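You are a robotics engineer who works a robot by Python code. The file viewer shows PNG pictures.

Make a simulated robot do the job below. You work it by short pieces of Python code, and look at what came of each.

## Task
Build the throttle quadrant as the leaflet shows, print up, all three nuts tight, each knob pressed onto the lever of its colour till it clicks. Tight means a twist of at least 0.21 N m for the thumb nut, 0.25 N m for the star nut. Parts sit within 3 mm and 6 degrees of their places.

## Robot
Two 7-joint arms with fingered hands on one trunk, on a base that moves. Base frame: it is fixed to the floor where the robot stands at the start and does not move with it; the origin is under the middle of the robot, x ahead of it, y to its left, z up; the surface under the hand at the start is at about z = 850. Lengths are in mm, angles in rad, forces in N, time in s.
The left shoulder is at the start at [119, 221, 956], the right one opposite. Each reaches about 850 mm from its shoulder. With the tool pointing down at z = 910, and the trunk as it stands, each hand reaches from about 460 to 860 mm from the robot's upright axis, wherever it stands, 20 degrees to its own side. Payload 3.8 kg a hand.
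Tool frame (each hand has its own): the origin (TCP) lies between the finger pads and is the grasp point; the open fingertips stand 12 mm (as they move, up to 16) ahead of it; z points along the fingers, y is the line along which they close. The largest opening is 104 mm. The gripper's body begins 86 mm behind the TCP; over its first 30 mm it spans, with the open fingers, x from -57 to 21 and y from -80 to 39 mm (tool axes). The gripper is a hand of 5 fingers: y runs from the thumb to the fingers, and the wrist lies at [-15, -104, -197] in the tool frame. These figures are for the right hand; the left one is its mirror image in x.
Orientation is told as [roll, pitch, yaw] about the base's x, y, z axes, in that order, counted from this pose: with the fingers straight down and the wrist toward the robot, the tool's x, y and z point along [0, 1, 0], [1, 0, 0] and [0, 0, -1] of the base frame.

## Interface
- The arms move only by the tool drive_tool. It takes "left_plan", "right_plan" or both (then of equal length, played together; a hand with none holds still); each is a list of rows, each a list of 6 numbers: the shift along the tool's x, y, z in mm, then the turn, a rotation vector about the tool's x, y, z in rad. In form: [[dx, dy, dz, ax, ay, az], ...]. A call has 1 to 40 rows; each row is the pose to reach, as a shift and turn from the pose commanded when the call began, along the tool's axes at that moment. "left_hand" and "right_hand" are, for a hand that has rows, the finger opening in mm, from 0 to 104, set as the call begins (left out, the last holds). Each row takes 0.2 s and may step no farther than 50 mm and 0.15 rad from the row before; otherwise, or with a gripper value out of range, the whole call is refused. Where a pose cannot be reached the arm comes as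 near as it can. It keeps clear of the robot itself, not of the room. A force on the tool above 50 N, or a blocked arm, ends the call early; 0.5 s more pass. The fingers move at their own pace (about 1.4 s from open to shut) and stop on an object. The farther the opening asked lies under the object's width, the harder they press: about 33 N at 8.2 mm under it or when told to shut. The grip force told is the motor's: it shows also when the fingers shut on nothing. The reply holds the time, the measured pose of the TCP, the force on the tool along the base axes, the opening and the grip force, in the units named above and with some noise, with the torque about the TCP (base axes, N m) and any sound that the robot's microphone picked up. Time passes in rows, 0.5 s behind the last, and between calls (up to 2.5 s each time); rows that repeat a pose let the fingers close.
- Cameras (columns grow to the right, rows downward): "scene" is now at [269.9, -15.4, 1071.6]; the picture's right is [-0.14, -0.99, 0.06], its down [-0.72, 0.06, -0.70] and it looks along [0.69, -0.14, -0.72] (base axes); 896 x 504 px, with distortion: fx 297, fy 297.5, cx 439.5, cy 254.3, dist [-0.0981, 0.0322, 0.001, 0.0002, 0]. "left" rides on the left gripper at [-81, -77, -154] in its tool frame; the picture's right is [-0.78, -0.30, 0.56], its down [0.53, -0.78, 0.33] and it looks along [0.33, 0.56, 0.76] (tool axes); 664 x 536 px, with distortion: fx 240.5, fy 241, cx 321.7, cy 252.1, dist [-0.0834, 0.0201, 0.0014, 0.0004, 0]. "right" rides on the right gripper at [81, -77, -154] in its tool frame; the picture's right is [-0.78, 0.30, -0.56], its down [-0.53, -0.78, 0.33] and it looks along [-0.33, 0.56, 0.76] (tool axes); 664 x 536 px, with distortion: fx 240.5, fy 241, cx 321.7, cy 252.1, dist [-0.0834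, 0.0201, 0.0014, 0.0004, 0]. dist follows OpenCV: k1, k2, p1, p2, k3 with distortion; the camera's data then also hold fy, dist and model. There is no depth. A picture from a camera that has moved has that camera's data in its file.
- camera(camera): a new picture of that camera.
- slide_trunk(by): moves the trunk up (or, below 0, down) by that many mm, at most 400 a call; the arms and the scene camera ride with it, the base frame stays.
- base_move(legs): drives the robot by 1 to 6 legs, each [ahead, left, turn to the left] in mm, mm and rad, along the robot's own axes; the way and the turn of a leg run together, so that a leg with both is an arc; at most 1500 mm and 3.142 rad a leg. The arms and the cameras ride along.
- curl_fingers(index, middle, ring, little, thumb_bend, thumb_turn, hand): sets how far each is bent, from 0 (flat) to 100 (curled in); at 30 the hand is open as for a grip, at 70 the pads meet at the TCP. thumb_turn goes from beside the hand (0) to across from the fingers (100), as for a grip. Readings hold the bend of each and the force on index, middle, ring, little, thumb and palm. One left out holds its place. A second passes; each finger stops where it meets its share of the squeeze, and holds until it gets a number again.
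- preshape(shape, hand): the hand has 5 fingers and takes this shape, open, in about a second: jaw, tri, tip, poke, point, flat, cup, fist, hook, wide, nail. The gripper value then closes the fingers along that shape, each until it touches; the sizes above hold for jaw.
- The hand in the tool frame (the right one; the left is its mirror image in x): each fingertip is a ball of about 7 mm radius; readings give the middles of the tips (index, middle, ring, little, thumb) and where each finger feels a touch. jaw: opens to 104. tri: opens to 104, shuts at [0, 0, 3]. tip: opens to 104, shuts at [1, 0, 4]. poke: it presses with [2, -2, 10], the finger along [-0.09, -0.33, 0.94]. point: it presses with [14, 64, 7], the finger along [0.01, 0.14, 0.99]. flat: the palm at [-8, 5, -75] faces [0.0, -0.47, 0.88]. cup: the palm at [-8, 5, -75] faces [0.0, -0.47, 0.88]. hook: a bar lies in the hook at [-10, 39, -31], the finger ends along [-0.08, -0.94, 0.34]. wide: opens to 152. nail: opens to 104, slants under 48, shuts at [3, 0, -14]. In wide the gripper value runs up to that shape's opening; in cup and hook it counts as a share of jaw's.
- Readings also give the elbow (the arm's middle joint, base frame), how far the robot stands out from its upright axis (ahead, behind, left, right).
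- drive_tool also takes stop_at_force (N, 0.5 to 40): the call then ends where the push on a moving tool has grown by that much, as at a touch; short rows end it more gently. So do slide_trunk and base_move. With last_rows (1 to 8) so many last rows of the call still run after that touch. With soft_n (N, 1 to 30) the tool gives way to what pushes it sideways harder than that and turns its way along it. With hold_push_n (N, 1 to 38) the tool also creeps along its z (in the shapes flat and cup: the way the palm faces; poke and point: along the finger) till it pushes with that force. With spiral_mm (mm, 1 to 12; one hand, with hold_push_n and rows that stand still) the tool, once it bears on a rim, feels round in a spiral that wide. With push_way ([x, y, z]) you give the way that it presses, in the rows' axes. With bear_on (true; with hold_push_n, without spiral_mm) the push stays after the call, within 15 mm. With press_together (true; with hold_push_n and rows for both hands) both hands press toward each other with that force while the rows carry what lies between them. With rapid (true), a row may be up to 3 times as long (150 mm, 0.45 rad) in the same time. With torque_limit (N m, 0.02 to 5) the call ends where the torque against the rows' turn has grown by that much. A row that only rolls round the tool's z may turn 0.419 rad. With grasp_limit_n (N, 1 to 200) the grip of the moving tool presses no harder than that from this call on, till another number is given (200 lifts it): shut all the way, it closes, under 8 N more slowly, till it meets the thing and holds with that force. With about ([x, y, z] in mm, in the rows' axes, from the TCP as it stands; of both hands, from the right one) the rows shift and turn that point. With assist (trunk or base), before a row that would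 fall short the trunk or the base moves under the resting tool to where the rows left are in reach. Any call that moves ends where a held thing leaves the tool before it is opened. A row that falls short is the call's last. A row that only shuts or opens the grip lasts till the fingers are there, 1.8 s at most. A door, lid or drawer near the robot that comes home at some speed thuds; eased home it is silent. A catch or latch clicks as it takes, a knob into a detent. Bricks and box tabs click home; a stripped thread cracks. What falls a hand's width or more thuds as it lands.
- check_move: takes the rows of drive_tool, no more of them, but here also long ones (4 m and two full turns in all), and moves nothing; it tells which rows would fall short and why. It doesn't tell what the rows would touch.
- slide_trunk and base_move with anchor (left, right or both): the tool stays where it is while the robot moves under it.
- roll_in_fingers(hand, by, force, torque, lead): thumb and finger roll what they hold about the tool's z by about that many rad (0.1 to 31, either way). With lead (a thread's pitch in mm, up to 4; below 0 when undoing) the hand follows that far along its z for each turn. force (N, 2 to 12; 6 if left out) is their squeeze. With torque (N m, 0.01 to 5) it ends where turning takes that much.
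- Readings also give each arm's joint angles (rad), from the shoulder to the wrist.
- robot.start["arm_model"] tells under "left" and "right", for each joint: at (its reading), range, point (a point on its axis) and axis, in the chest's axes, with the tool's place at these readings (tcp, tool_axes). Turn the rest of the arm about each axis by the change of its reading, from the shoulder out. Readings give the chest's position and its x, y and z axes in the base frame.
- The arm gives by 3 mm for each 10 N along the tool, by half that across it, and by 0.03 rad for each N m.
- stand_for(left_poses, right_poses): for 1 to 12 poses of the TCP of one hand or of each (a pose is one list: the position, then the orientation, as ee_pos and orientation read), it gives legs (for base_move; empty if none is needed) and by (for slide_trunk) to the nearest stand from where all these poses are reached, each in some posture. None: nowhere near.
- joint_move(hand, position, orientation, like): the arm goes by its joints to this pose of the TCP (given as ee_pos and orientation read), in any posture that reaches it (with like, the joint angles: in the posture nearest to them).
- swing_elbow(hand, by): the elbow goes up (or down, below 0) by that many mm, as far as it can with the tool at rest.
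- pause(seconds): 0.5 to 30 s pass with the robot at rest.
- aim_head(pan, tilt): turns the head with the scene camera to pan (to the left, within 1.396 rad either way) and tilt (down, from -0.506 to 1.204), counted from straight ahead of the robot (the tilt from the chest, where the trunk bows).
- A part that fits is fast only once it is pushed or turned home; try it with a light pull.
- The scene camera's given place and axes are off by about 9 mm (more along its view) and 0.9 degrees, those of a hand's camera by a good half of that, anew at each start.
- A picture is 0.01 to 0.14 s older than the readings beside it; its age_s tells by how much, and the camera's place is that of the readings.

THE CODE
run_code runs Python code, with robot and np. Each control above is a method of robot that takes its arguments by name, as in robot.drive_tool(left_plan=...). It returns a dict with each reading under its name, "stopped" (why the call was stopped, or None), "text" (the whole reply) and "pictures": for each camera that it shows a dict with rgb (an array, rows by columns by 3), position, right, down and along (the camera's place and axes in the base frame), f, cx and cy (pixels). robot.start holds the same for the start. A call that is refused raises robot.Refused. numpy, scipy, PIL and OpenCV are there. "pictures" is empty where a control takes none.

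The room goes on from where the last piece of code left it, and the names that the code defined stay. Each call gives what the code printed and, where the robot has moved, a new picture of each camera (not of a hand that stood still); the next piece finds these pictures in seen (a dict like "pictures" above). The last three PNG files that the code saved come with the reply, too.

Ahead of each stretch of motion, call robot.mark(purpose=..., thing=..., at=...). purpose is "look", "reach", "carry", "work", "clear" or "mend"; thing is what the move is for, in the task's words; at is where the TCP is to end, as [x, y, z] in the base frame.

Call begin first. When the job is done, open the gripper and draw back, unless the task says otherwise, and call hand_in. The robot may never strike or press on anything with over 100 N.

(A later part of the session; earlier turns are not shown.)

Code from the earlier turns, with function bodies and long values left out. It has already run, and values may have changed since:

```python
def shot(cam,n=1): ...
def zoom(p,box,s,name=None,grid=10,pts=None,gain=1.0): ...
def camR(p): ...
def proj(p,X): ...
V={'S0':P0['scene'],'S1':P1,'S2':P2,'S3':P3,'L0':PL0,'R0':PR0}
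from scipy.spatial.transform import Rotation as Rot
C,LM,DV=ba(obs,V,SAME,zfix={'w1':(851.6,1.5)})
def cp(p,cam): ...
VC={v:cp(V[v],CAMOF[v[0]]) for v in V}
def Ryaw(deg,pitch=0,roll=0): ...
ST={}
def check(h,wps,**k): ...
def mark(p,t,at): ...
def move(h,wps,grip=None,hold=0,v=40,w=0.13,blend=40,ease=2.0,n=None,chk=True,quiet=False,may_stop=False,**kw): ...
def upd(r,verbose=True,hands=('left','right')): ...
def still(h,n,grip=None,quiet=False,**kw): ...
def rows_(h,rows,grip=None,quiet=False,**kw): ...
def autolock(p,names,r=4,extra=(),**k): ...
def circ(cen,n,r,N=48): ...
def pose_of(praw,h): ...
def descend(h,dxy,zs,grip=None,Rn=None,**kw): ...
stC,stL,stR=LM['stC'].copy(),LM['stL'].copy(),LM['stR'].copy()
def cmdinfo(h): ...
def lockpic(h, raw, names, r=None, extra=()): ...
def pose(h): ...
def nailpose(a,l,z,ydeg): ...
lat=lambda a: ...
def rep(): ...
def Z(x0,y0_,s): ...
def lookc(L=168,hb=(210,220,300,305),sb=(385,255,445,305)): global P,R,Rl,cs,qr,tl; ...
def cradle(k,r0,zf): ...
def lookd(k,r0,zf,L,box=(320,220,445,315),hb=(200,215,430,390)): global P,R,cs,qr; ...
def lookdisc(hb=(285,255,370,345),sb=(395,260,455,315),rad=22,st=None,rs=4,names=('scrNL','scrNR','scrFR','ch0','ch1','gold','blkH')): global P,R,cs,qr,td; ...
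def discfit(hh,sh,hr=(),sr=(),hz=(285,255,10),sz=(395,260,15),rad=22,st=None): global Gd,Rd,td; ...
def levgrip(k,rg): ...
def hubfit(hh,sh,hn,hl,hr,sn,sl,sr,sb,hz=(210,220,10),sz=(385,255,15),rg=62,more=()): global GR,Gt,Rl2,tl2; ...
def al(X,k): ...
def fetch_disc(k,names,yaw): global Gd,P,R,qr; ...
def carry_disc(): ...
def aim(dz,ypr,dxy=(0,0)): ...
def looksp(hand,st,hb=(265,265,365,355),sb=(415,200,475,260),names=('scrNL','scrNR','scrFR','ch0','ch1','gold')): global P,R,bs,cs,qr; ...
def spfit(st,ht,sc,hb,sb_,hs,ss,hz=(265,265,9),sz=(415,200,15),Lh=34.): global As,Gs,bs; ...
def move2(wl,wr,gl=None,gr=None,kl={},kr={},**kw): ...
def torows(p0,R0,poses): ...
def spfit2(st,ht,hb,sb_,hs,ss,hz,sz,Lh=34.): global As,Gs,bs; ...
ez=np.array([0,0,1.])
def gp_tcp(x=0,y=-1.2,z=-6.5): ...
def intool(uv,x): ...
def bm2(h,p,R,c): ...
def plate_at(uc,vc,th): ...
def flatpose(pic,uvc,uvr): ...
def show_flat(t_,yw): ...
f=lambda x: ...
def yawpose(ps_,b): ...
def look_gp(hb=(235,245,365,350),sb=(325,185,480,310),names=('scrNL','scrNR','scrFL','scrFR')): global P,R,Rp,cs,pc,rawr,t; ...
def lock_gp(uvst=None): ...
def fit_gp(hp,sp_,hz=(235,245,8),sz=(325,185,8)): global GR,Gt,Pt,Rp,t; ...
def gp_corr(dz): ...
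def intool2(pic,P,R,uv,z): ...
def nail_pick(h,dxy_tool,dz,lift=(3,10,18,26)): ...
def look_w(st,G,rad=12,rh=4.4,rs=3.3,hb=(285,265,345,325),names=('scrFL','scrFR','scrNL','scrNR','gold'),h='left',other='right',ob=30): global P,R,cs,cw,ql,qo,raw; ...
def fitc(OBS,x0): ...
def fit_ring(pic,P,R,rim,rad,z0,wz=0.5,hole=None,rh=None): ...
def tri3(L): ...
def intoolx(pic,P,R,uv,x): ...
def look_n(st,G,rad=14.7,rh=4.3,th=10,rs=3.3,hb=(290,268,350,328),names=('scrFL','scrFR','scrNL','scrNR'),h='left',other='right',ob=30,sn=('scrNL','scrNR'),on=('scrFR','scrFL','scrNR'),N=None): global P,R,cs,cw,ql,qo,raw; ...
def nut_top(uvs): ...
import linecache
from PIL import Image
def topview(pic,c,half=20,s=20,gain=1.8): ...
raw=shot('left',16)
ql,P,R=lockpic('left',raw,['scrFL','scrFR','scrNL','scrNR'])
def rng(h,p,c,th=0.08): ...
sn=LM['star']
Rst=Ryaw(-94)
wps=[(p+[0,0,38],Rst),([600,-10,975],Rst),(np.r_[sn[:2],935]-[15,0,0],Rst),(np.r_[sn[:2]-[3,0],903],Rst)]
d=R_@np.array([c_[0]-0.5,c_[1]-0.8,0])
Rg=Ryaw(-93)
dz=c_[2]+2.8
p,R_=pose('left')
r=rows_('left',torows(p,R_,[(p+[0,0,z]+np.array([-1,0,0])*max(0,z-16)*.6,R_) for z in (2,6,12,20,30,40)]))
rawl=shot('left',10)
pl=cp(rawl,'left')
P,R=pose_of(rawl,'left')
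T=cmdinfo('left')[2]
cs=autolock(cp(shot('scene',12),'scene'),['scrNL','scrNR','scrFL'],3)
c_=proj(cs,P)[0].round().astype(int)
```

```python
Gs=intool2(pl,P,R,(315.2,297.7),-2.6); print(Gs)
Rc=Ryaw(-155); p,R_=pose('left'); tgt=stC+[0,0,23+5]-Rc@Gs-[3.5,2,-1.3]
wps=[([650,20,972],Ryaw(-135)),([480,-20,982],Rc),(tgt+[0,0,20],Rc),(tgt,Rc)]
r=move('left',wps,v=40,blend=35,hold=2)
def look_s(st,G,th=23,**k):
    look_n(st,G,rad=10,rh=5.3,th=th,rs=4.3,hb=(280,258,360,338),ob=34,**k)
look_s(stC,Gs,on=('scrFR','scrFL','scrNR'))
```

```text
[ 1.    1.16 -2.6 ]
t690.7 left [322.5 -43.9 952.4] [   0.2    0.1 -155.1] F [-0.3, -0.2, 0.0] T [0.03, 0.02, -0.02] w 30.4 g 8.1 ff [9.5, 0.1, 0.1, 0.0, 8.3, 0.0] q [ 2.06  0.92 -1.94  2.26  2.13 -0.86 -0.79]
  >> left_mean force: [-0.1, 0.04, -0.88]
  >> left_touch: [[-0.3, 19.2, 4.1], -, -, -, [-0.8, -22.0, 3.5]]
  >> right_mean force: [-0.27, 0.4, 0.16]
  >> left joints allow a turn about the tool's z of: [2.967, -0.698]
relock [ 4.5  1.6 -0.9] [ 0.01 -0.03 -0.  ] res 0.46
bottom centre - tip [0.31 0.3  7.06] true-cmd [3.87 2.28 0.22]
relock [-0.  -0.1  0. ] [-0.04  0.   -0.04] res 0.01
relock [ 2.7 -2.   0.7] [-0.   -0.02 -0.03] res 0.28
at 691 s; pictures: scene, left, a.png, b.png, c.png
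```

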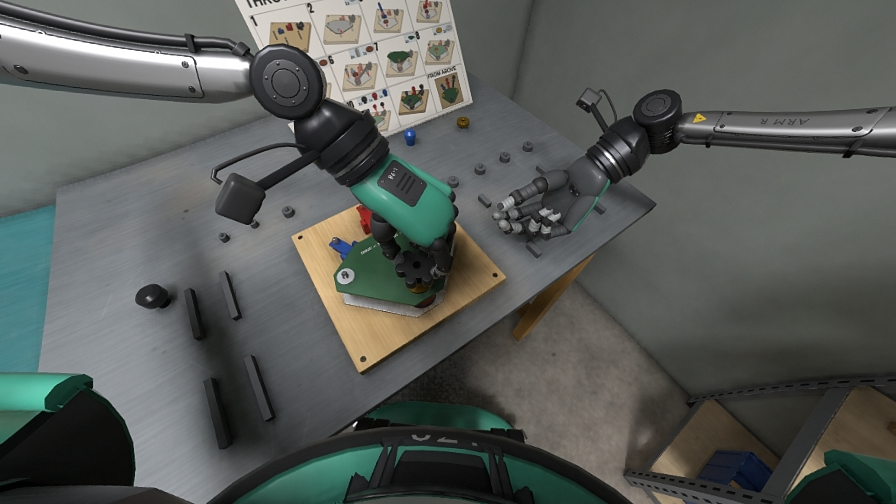

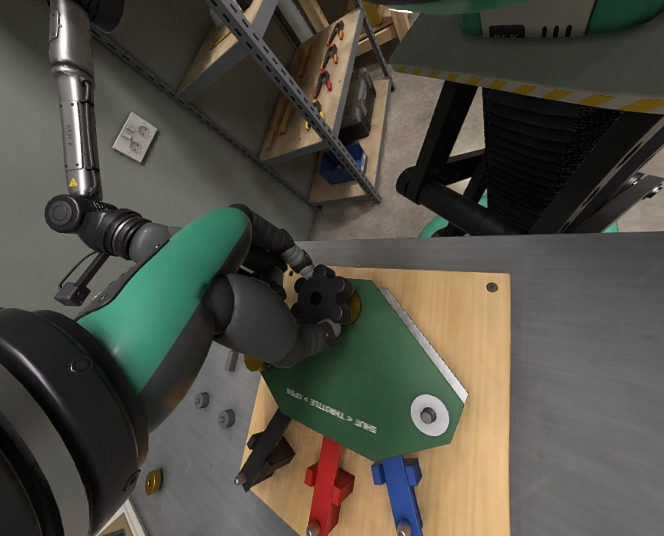

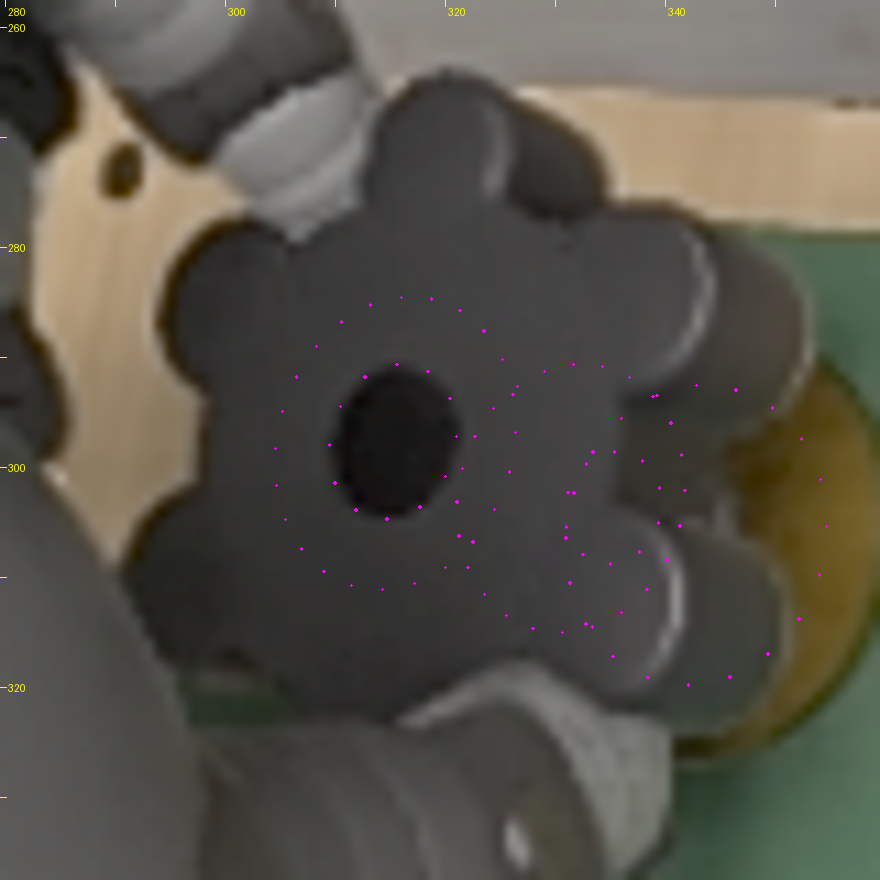

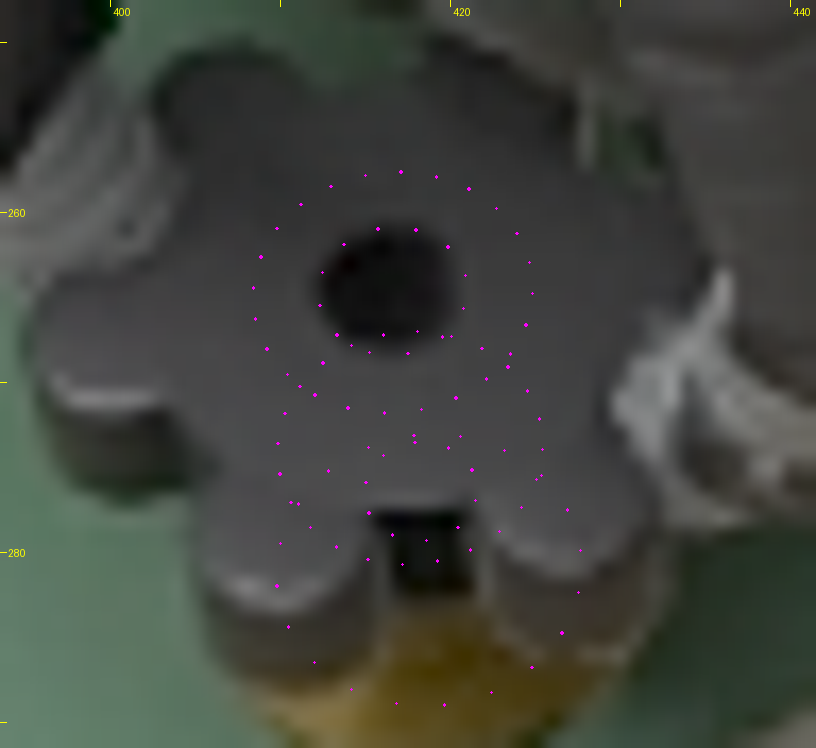

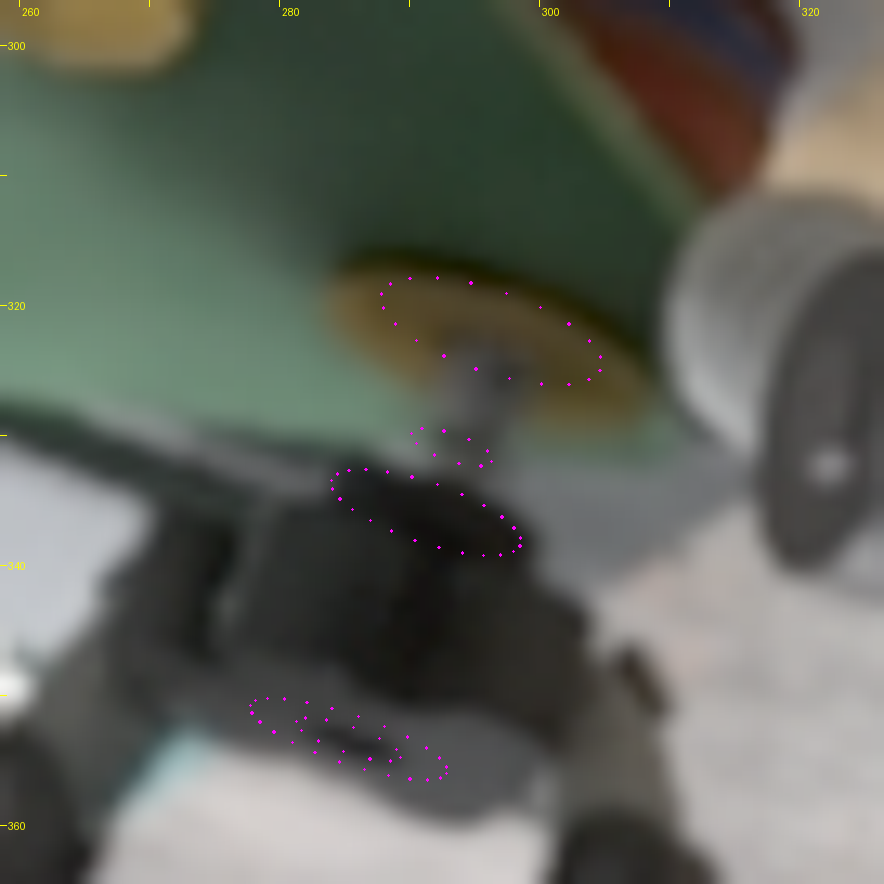

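```python
X_,res=tri3([(ql,(315.3,297.8),1),(cs,(416.2,264.7),1),(qo,(285.4,353.7),.8)]); e=X_-stC; print(e,res,(X_-P)@R)
assert np.abs(e[:2]).max()<2.5
Gs=(X_-P)@R; gap=e[2]-23
r=descend('left',(-e[0],-e[1]),[1.5,gap-2]+list(gap-2+np.arange(1,11)*1.2),stop_at_force=2.5)
look_s(stC,Gs,on=('scrFR','scrFL','scrNR'))
```

```text
[ 0.45  0.68 30.29] [ 0.07 -0.1   0.09 -0.08 -0.22 -0.07] [ 0.72  0.87 -2.82]
t693.0 left [320.8 -43.7 942.5] [   0.2    0.  -155.1] F [0.5, 0.6, 2.0] T [-0.02, 0.02, 0.05] w 32.8 g 5.7 ff [8.0, 0.0, 0.1, 0.0, 7.3, 0.0] q [ 2.04  0.92 -1.96  2.26  2.11 -0.84 -0.79]
  >> left_touch: [[0.1, 18.9, 4.1], -, -, -, [0.1, -21.4, 3.2]]
  >> left joints allow a turn about the tool's z of: [2.967, -0.698]
  >> stopped in row 9 (left hand): the force on the tool changed by as much as was asked; the commanded pose now lies on the row's line, as far along as the tool got
relock [ 4.1  1.7 -0.8] [ 0.01 -0.03 -0.  ] res 0.4
bottom centre - tip [-0.72  0.4  -4.13] true-cmd [ 2.96  2.76 -0.2 ]
relock [-0.1 -0.1  0.1] [-0.04  0.01 -0.06] res 0.04
relock [ 2.6 -2.   0.7] [-0.   -0.02 -0.03] res 0.25
at 693 s; pictures: scene, left, a.png, b.png, c.png
```

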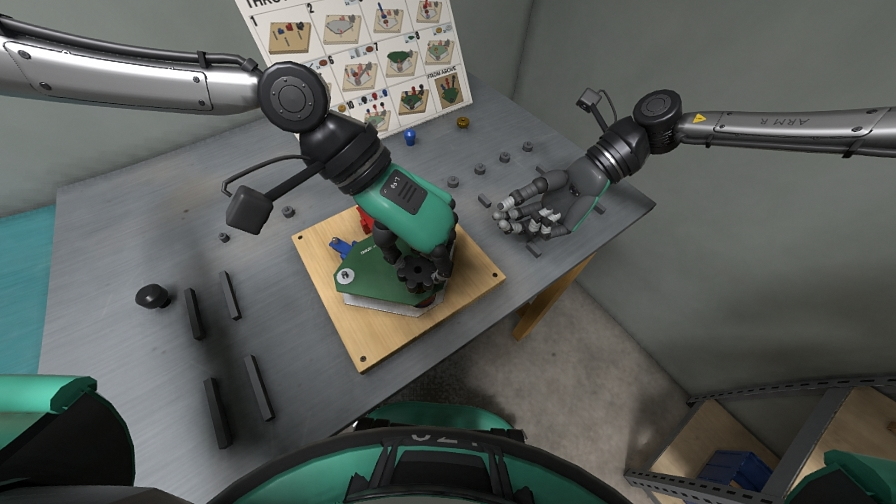

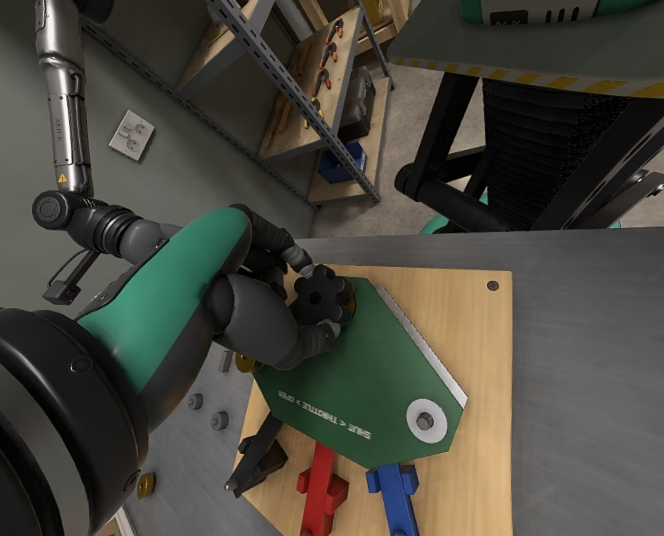

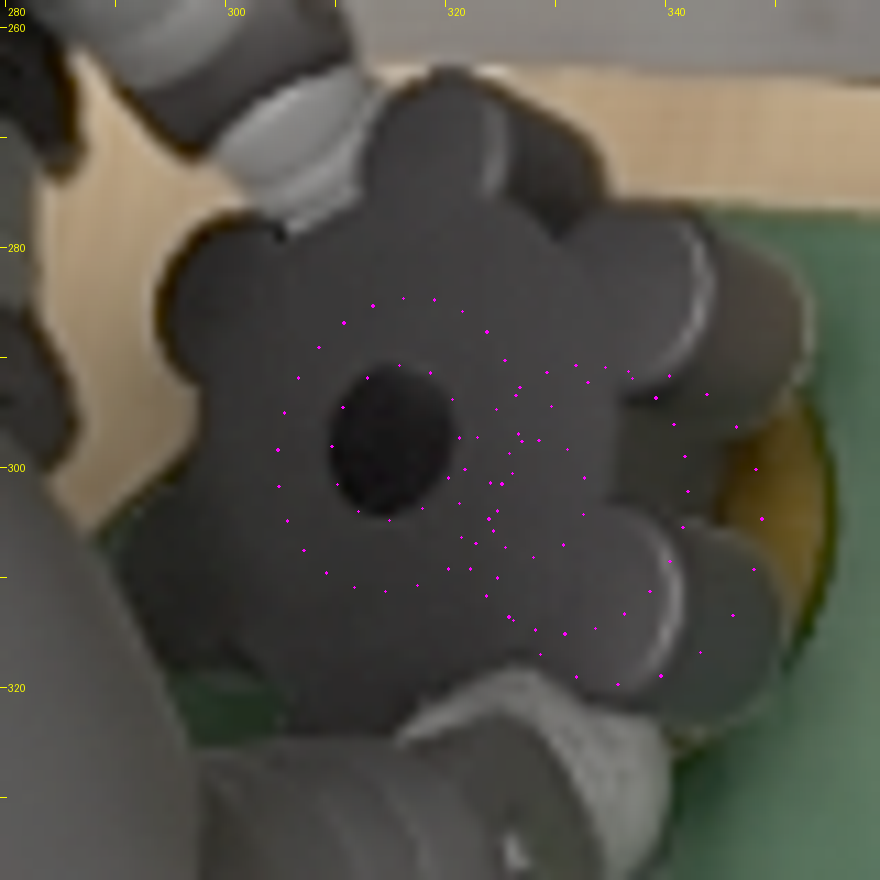

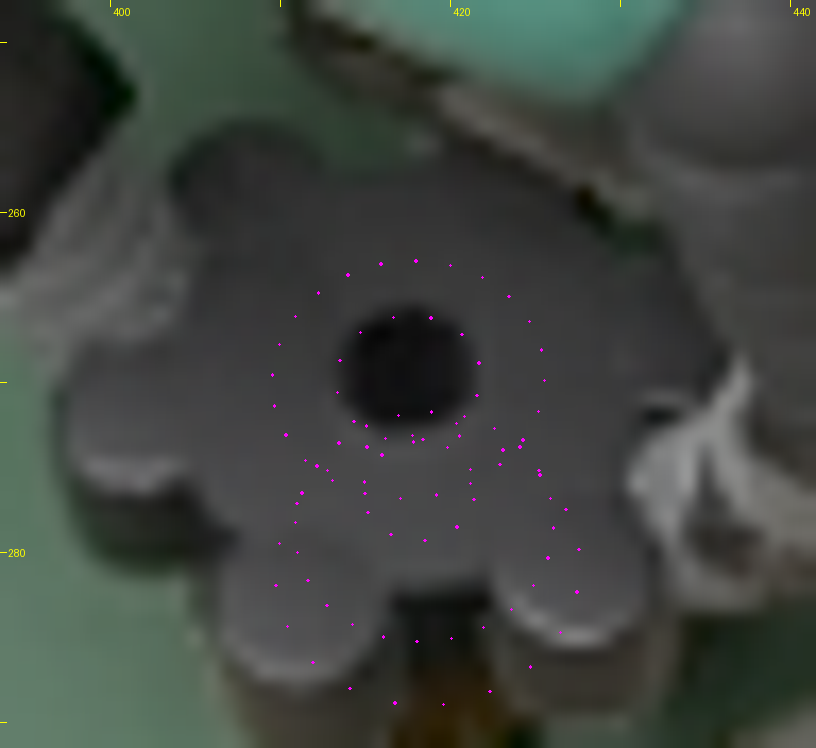

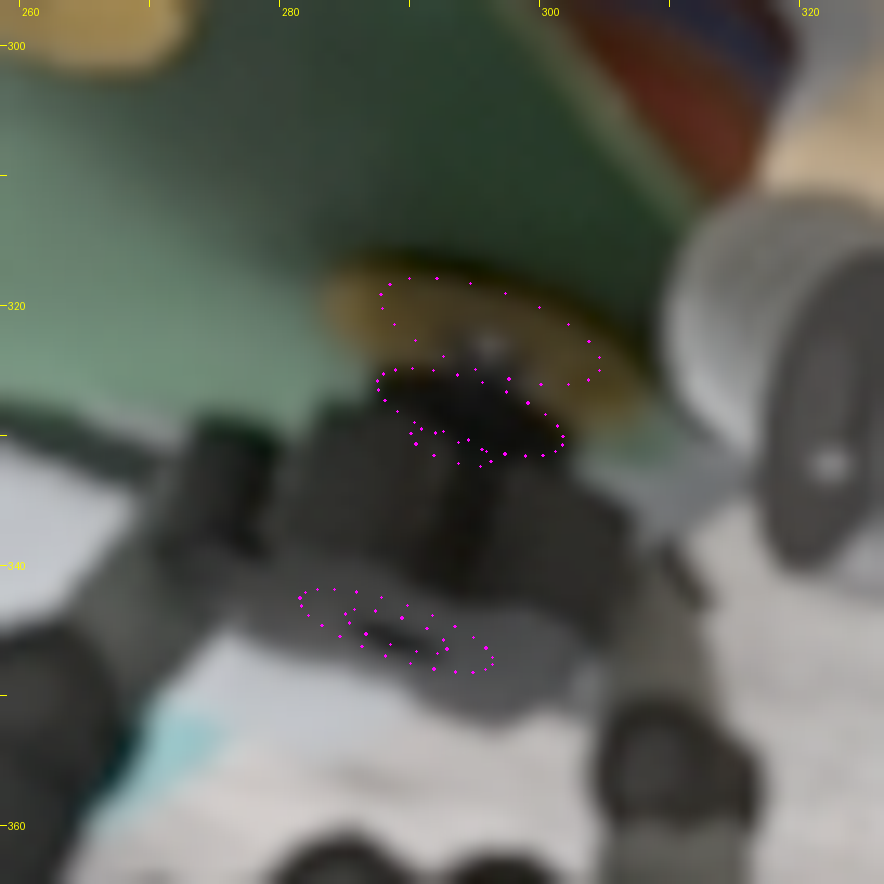

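```python
mark('work','star nut',pose('left')[0])
p_s0=pose('left')[0]; CAL={-155:(p_s0.copy(),P.copy())}
def yawof(h):
    R_=pose(h)[1]; return np.degrees(np.arctan2(R_[1,1],R_[0,1]))
a=np.radians(75); n=10
rows=[[0,0,0,0,0,a*(i+1)/n] for i in range(n)]
print(robot.check_move(left_plan=[[0,0,0,0,0,np.radians(150)*(i+1)/20] for i in range(20)])['text'])
r=rows_('left',rows,about=[0.3,0,0],hold_push_n=2,torque_limit=0.15)
look_s(stC,Gs,on=('scrFR','scrFL','scrNR'),names=('scrFL','scrFR','scrNL','scrNR'))
print(pose('left')[0],P,(np.r_[stC[:2],P[2]]-P)@R,r['left_fingertips'])
```

```text
every row is in reach
left fingertips at the last pose, as now bent (base frame): [[334.0, -25.0, 938.0], [313.0, -41.0, 1000.0], [298.0, -33.0, 1007.0], [288.0, -27.0, 1012.0], [308.0, -64.0, 939.0]]
t695.4 left [321.9 -42.8 943.1] [  0.2   0.  130.3] F [0.4, 3.3, 0.3] T [0.04, -0.01, 0.04] w 32.8 g 8.0 ff [13.5, 0.0, 0.0, 0.0, 9.5, 0.1] q [ 1.81  0.5  -1.72  1.86  2.25 -1.62 -1.84]
  >> left_touch: [[-0.3, 20.9, 3.8], -, -, -, [0.4, -21.5, 3.5]]
  >> left joints allow a turn about the tool's z of: [1.571, -1.92]
Traceback (most recent call last):
  File "code348", line 6, in look_s
    look_n(st,G,rad=10,rh=5.3,th=th,rs=4.3,hb=(280,258,360,338),ob=34,**k)
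    ~~~~~~^^^^^^^^^^^^^^^^^^^^^^^^^^^^^^^^^^^^^^^^^^^^^^^^^^^^^^^^^^^^^^^^
  File "code327", line 6, in look_n
    raw=shot(h,6); ql,P,R=lockpic(h,raw,list(names)); cw=P+R@G; n=R[:,2] if N is None else R@N; print('bottom centre - tip',(cw+th*n-st).round(2),'true-cmd',(P-pose(h)[0]).round(2))
                          ~~~~~~~^^^^^^^^^^^^^^^^^^^
  File "code112", line 20, in lockpic
    pc=cp(raw,h); pairs=list(extra)
  File "code9", line 3, in cp
    def cp(p,cam): return corr(p,CAL[cam])
                                 ~~~^^^^^
KeyError: 'left'
at 695 s; pictures: scene, left
```

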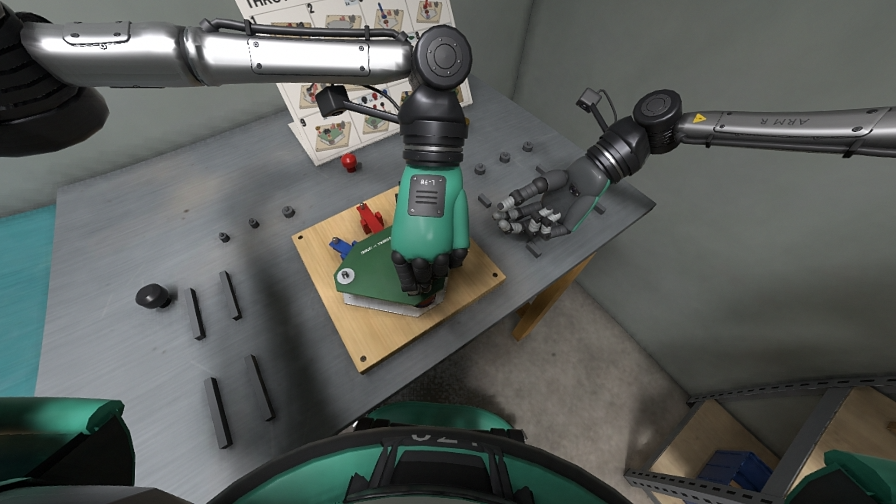

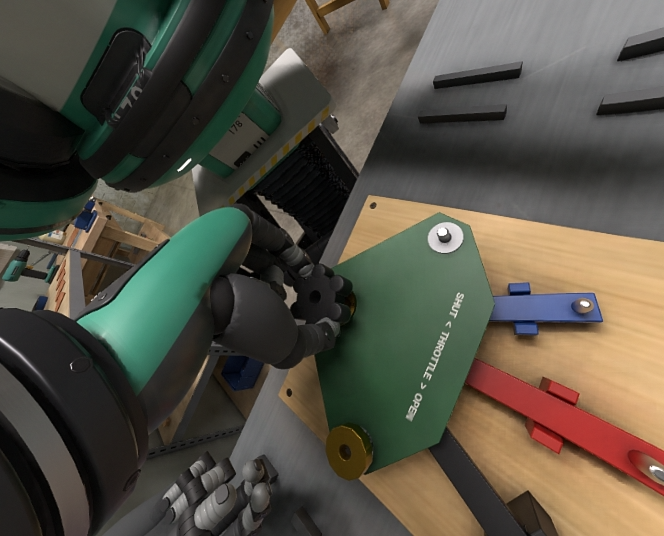

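```python
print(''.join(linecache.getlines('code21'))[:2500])
def calfrom(p,q):
    R=camR(p); R2=camR(q); return np.r_[R.T@(np.array(q['position'])-np.array(p['position'])),Rot.from_matrix(R.T@R2).as_rotvec()]
print('left from pl',calfrom(rawl,pl).round(4))
for k in VC:
    print(k,calfrom(V[k],VC[k]).round(4))
import gc
for o in gc.get_objects():
    if isinstance(o,dict) and set(o.keys())=={'scene','left','right'} and isinstance(o['left'],np.ndarray): print({k:np.round(v,4).tolist() for k,v in o.items()})
```

```text
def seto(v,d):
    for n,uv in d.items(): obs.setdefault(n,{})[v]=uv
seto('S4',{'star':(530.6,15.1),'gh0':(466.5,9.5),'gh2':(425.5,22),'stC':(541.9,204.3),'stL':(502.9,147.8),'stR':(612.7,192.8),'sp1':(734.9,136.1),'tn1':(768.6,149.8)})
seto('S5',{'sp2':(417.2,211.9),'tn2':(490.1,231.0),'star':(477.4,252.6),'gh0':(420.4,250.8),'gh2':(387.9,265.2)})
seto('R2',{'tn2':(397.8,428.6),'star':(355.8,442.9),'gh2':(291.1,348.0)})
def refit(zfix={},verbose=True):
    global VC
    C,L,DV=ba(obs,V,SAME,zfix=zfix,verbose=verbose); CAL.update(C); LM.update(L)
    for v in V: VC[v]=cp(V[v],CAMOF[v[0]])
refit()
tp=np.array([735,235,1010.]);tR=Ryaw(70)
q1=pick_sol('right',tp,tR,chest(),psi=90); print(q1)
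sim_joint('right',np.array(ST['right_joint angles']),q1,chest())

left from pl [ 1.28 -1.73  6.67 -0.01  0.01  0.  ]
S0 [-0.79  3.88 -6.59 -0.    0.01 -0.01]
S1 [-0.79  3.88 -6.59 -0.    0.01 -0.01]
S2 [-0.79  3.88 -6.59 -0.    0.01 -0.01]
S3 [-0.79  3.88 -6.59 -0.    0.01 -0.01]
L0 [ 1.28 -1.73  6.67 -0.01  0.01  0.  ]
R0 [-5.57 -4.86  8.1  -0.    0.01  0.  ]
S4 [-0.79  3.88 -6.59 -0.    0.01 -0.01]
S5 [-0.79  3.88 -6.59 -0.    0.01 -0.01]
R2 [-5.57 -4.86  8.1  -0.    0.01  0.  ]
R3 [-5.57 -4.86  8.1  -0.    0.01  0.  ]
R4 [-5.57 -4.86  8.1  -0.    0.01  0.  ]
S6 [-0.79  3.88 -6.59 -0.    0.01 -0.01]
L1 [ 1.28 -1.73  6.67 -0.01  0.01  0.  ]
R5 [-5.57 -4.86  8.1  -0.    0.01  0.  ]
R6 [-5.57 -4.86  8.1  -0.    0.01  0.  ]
at 695 s; pictures: none, as the robot has not moved
```

```python
YC=dict(CAL)
CAL={'scene':calfrom(V['S0'],VC['S0']),'left':calfrom(V['L0'],VC['L0']),'right':calfrom(V['R0'],VC['R0'])}
print(np.abs(CAL['left']-calfrom(rawl,pl)).max())
def look_hand(h,st,G,names=('scrFL','scrFR','scrNL','scrNR'),box=(280,258,360,338)):
    global ql,P,R,raw
    raw=shot(h,6); ql,P,R=lockpic(h,raw,list(names))
    print('yaw',round(yawof(h),1),'cmd',pose(h)[0].round(1),'true',P.round(1),'axis in tool',((np.r_[st[:2],P[2]]-P)@R).round(1))
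    zoom(ql,box,11,'a.png',gain=1.8,pts=proj(ql,circ(P+R@G,ez,5.3,12)))
look_hand('left',stC,Gs)
ro=shot('right',8); qo,_,_=lockpic('right',ro,['scrFR','scrFL','scrNR']); c_=proj(qo,stC)[0].round().astype(int)
zoom(qo,(c_[0]-34,c_[1]-34,c_[0]+34,c_[1]+34),13,'c.png',gain=1.6,pts=proj(qo,np.r_[circ(stC+[0,0,19],ez,5.3,12),circ(stC+[0,0,-4],ez,10,20)]))
```

```text
1.4477308241112041e-13
relock [ 1.7 -1.6 -1.8] [-0.02 -0.02 -0.  ] res 0.33
yaw 130.0 cmd [321.8 -43.5 940.9] true [323.2 -42.6 940.9] axis in tool [-1.6 -0.8 -0. ]
relock [ 2.6 -1.6  1. ] [-0.   -0.02 -0.02] res 0.31
at 695 s; pictures: scene, a.png, c.png
```

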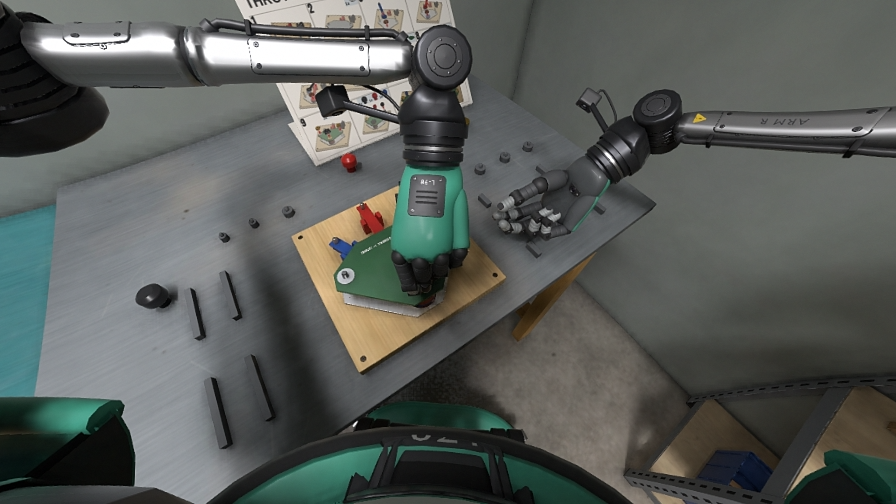

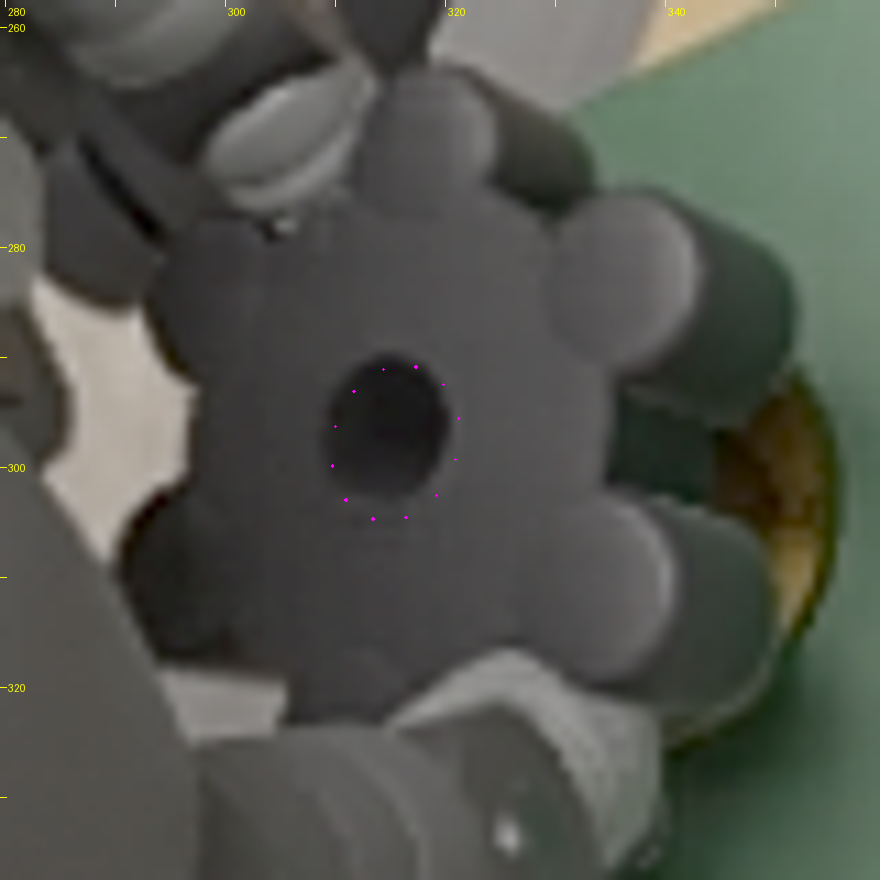

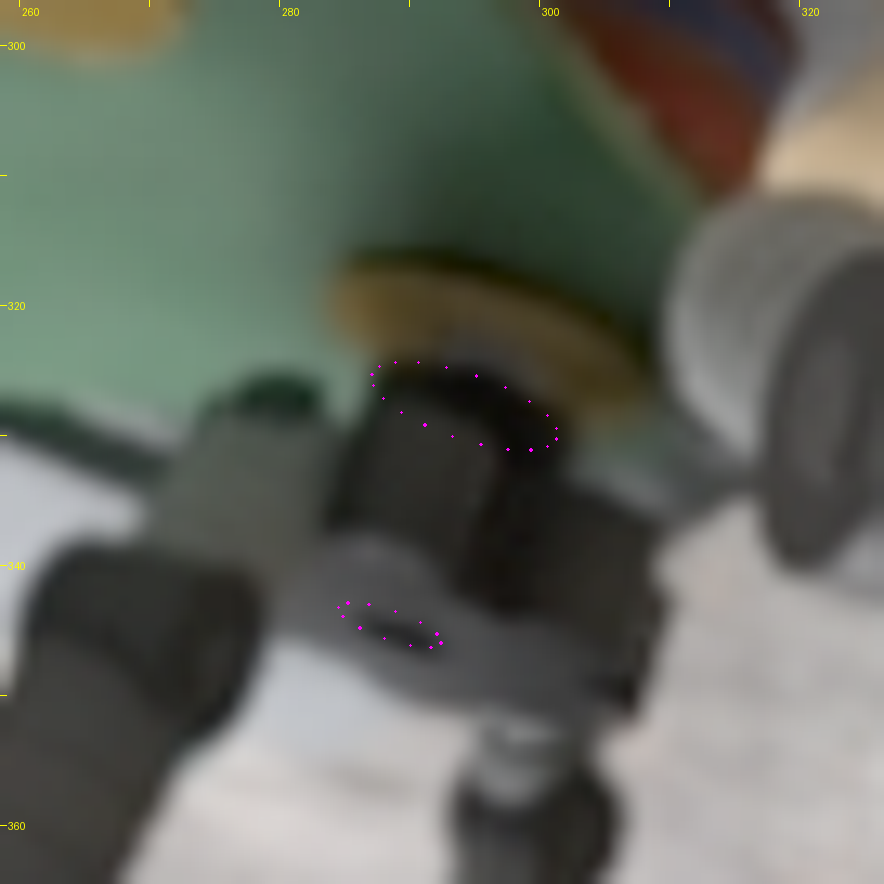

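```python
p,R_=pose('left'); YC[-230]=(p+[0,0.8,0],P.copy())
n=9; poses=[(p+np.array([0,0.8,-0.3])*min(1,(i+1)/3),Ryaw(130-78*(i+1)/n)) for i in range(n)]
try:
    r=rows_('left',torows(p,R_,poses),torque_limit=0.15)
except robot.Refused as e:
    print('refused',e)
look_hand('left',stC,Gs); print(r['left_fingertips'])
ro=shot('right',8); qo,_,_=lockpic('right',ro,['scrFR','scrFL','scrNR']); c_=proj(qo,stC)[0].round().astype(int)
zoom(qo,(c_[0]-34,c_[1]-34,c_[0]+34,c_[1]+34),13,'c.png',gain=1.6,pts=proj(qo,np.r_[circ(stC+[0,0,19],ez,5.3,12),circ(stC+[0,0,-4],ez,10,20)]))
```

```text
t697.5 left [322.2 -43.2 941. ] [ 0.2 -0.2 52. ] F [0.5, 2.4, 1.8] T [-0.01, -0.01, 0.02] w 32.5 g 7.4 ff [13.4, 0.0, 0.1, 0.1, 10.1, 0.1] q [ 2.02  0.2  -1.86  1.97  1.97 -1.87 -2.84]
  >> left_touch: [[-1.3, 19.3, 4.0], -, -, -, [0.2, -20.7, 2.9]]
  >> left joints allow a turn about the tool's z of: [0.175, -3.142]
relock [ 1.2 -3.3  0.7] [-0.02 -0.01  0.08] res 0.83
yaw 52.0 cmd [321.6 -42.7 940.7] true [324.5 -44.5 941.8] axis in tool [1.1 2.1 0. ]
[[-0.7, 21.9, 3.9], [8.0, -2.3, -58.1], [24.4, -4.1, -66.1], [37.3, -6.1, -70.4], [1.4, -24.0, 2.6]]
relock [ 2.4 -1.7  1. ] [-0.   -0.02 -0.02] res 0.29
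at 697 s; pictures: scene, left, a.png, c.png
```

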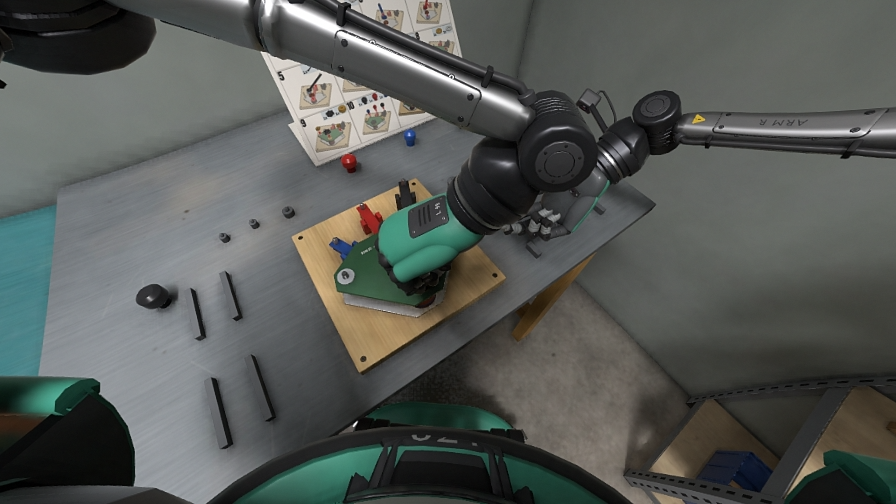

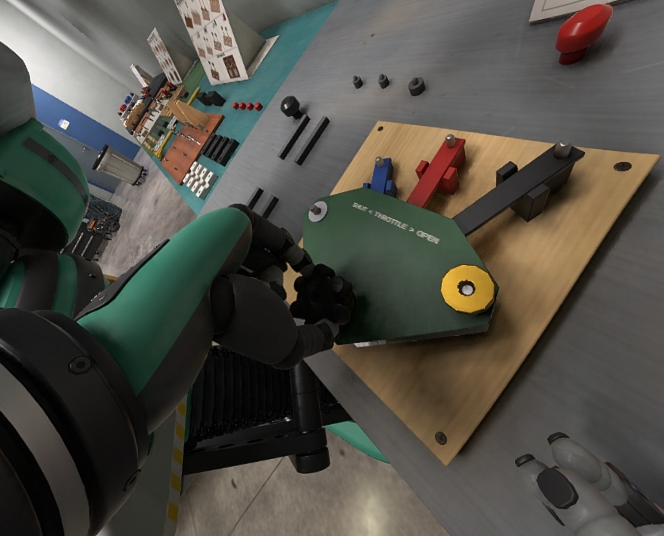

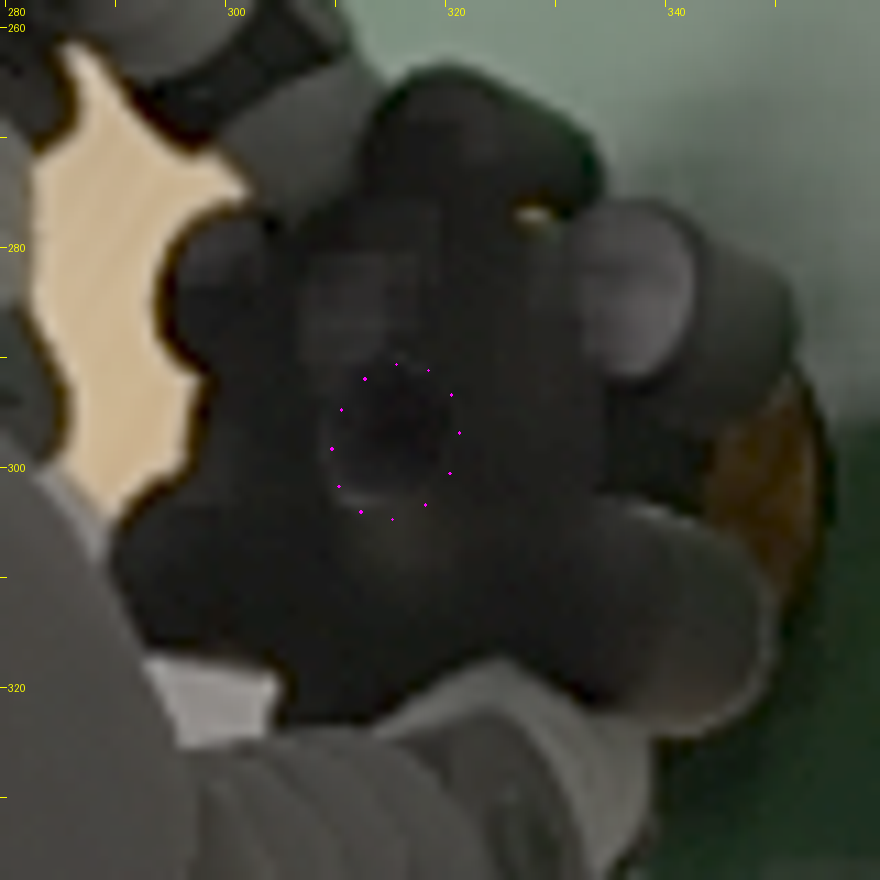

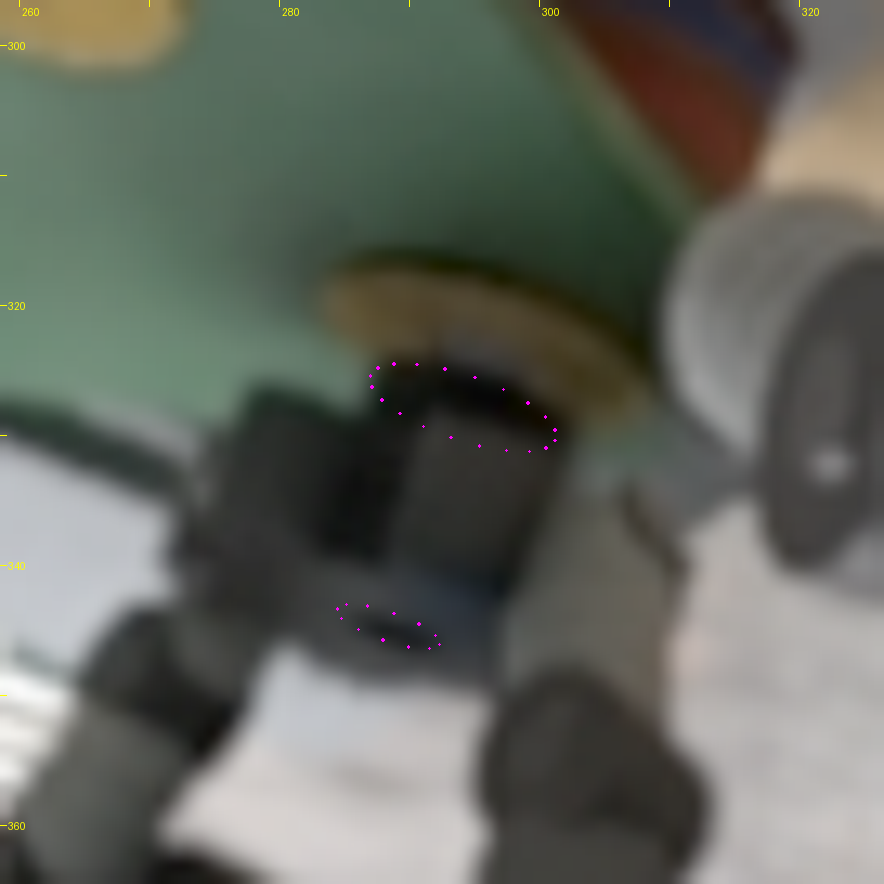

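```python
def xyC(y): return np.array([np.interp(y,[50,130,205,235],[321.7,321.8,321.3,321.2]),np.interp(y,[50,130,205,235],[-42.0,-42.6,-43.9,-44.3])])
def ease(n,e=2.0):
    k=np.arange(n)+.5; wt=np.minimum(1,np.minimum(k,n-k)/e); return np.cumsum(wt)/wt.sum()
def swing(h,xyf,y0,y1,z0,z1,n,pre,grip,**kw):
    p,R_=pose(h); poses=[(p,R_)]*pre+[(np.r_[xyf(y0+(y1-y0)*s),z0+(z1-z0)*s],Ryaw(y0+(y1-y0)*s)) for s in ease(n)]
    rows=torows(p,R_,poses)
    t=robot.check_move(**{h+'_plan':rows})['text']
    if not t.startswith('every row is in reach'): raise RuntimeError(t)
    return rows_(h,rows,grip=grip,**kw)
zC=940.8; turned=np.radians(153); yC=52
def cycleC(y0=232,y1=52,lim=0.15):
    global zC,turned,yC
    r=swing('left',xyC,yC,y0,zC,zC,12,2,60,quiet=True)
    assert not r['stopped']
    r=swing('left',xyC,y0,y1,zC,zC-0.7,16,3,0,torque_limit=lim,grasp_limit_n=9)
    y=yawof('left')%360; turned+=np.radians(y0-y); zC-=0.7*(y0-y)/180; yC=y
    return r
def starz():
    ro=shot('right',8); qo,_,_=lockpic('right',ro,['scrFR','scrFL','scrNR']); c_=proj(qo,stC)[0].round().astype(int)
    zt=zC+3.3
    zoom(qo,(c_[0]-28,c_[1]-24,c_[0]+28,c_[1]+30),16,'c.png',gain=1.8,pts=proj(qo,np.r_[circ(np.r_[stC[:2],zt],ez,5.3,12),circ(np.r_[stC[:2],zt-23],ez,10,20)]))
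    print('turned',round(turned/2/np.pi,2),'z',zt,'px',proj(qo,np.r_[stC[:2],zt])[0].round(1))
for k in range(2):
    r=cycleC()
    if r['stopped']: break
look_hand('left',stC,Gs); starz()
```

```text
t707.1 left [322.9 -42.3 940.4] [ 0.2  0.  52.1] F [1.3, 0.2, 1.7] T [0.02, 0.0, 0.0] w 34.5 g 3.9 ff [10.7, 0.0, 0.0, 0.0, 8.6, 0.0] q [ 1.96  0.21 -1.83  1.97  1.93 -1.9  -2.82]
  >> left_touch: [[1.2, 20.6, 4.3], -, -, -, [0.1, -21.6, 3.0]]
  >> left joints allow a turn about the tool's z of: [0.175, -3.142]
t717.0 left [322.2 -41.7 940.6] [ 0.  -0.3 51.8] F [1.5, 1.1, 0.4] T [0.04, 0.01, 0.02] w 32.5 g 8.7 ff [13.3, 0.0, 0.0, 0.0, 9.5, 0.0] q [ 1.98  0.2  -1.83  1.98  1.95 -1.91 -2.82]
  >> left_touch: [[-0.4, 20.4, 3.9], -, -, -, [0.8, -22.0, 3.6]]
  >> left joints allow a turn about the tool's z of: [0.175, -3.142]
relock [ 1.3 -3.6  0.5] [-0.04 -0.01  0.06] res 0.65
yaw 52.0 cmd [321.8 -41.9 939.9] true [324.4 -44.4 940.6] axis in tool [1.  2.1 0. ]
relock [ 2.6 -1.9  1. ] [ 0.   -0.02 -0.03] res 0.27
turned 1.43 z 942.6996834526558 px [289.2 343.2]
at 717 s; pictures: scene, a.png, c.png
```

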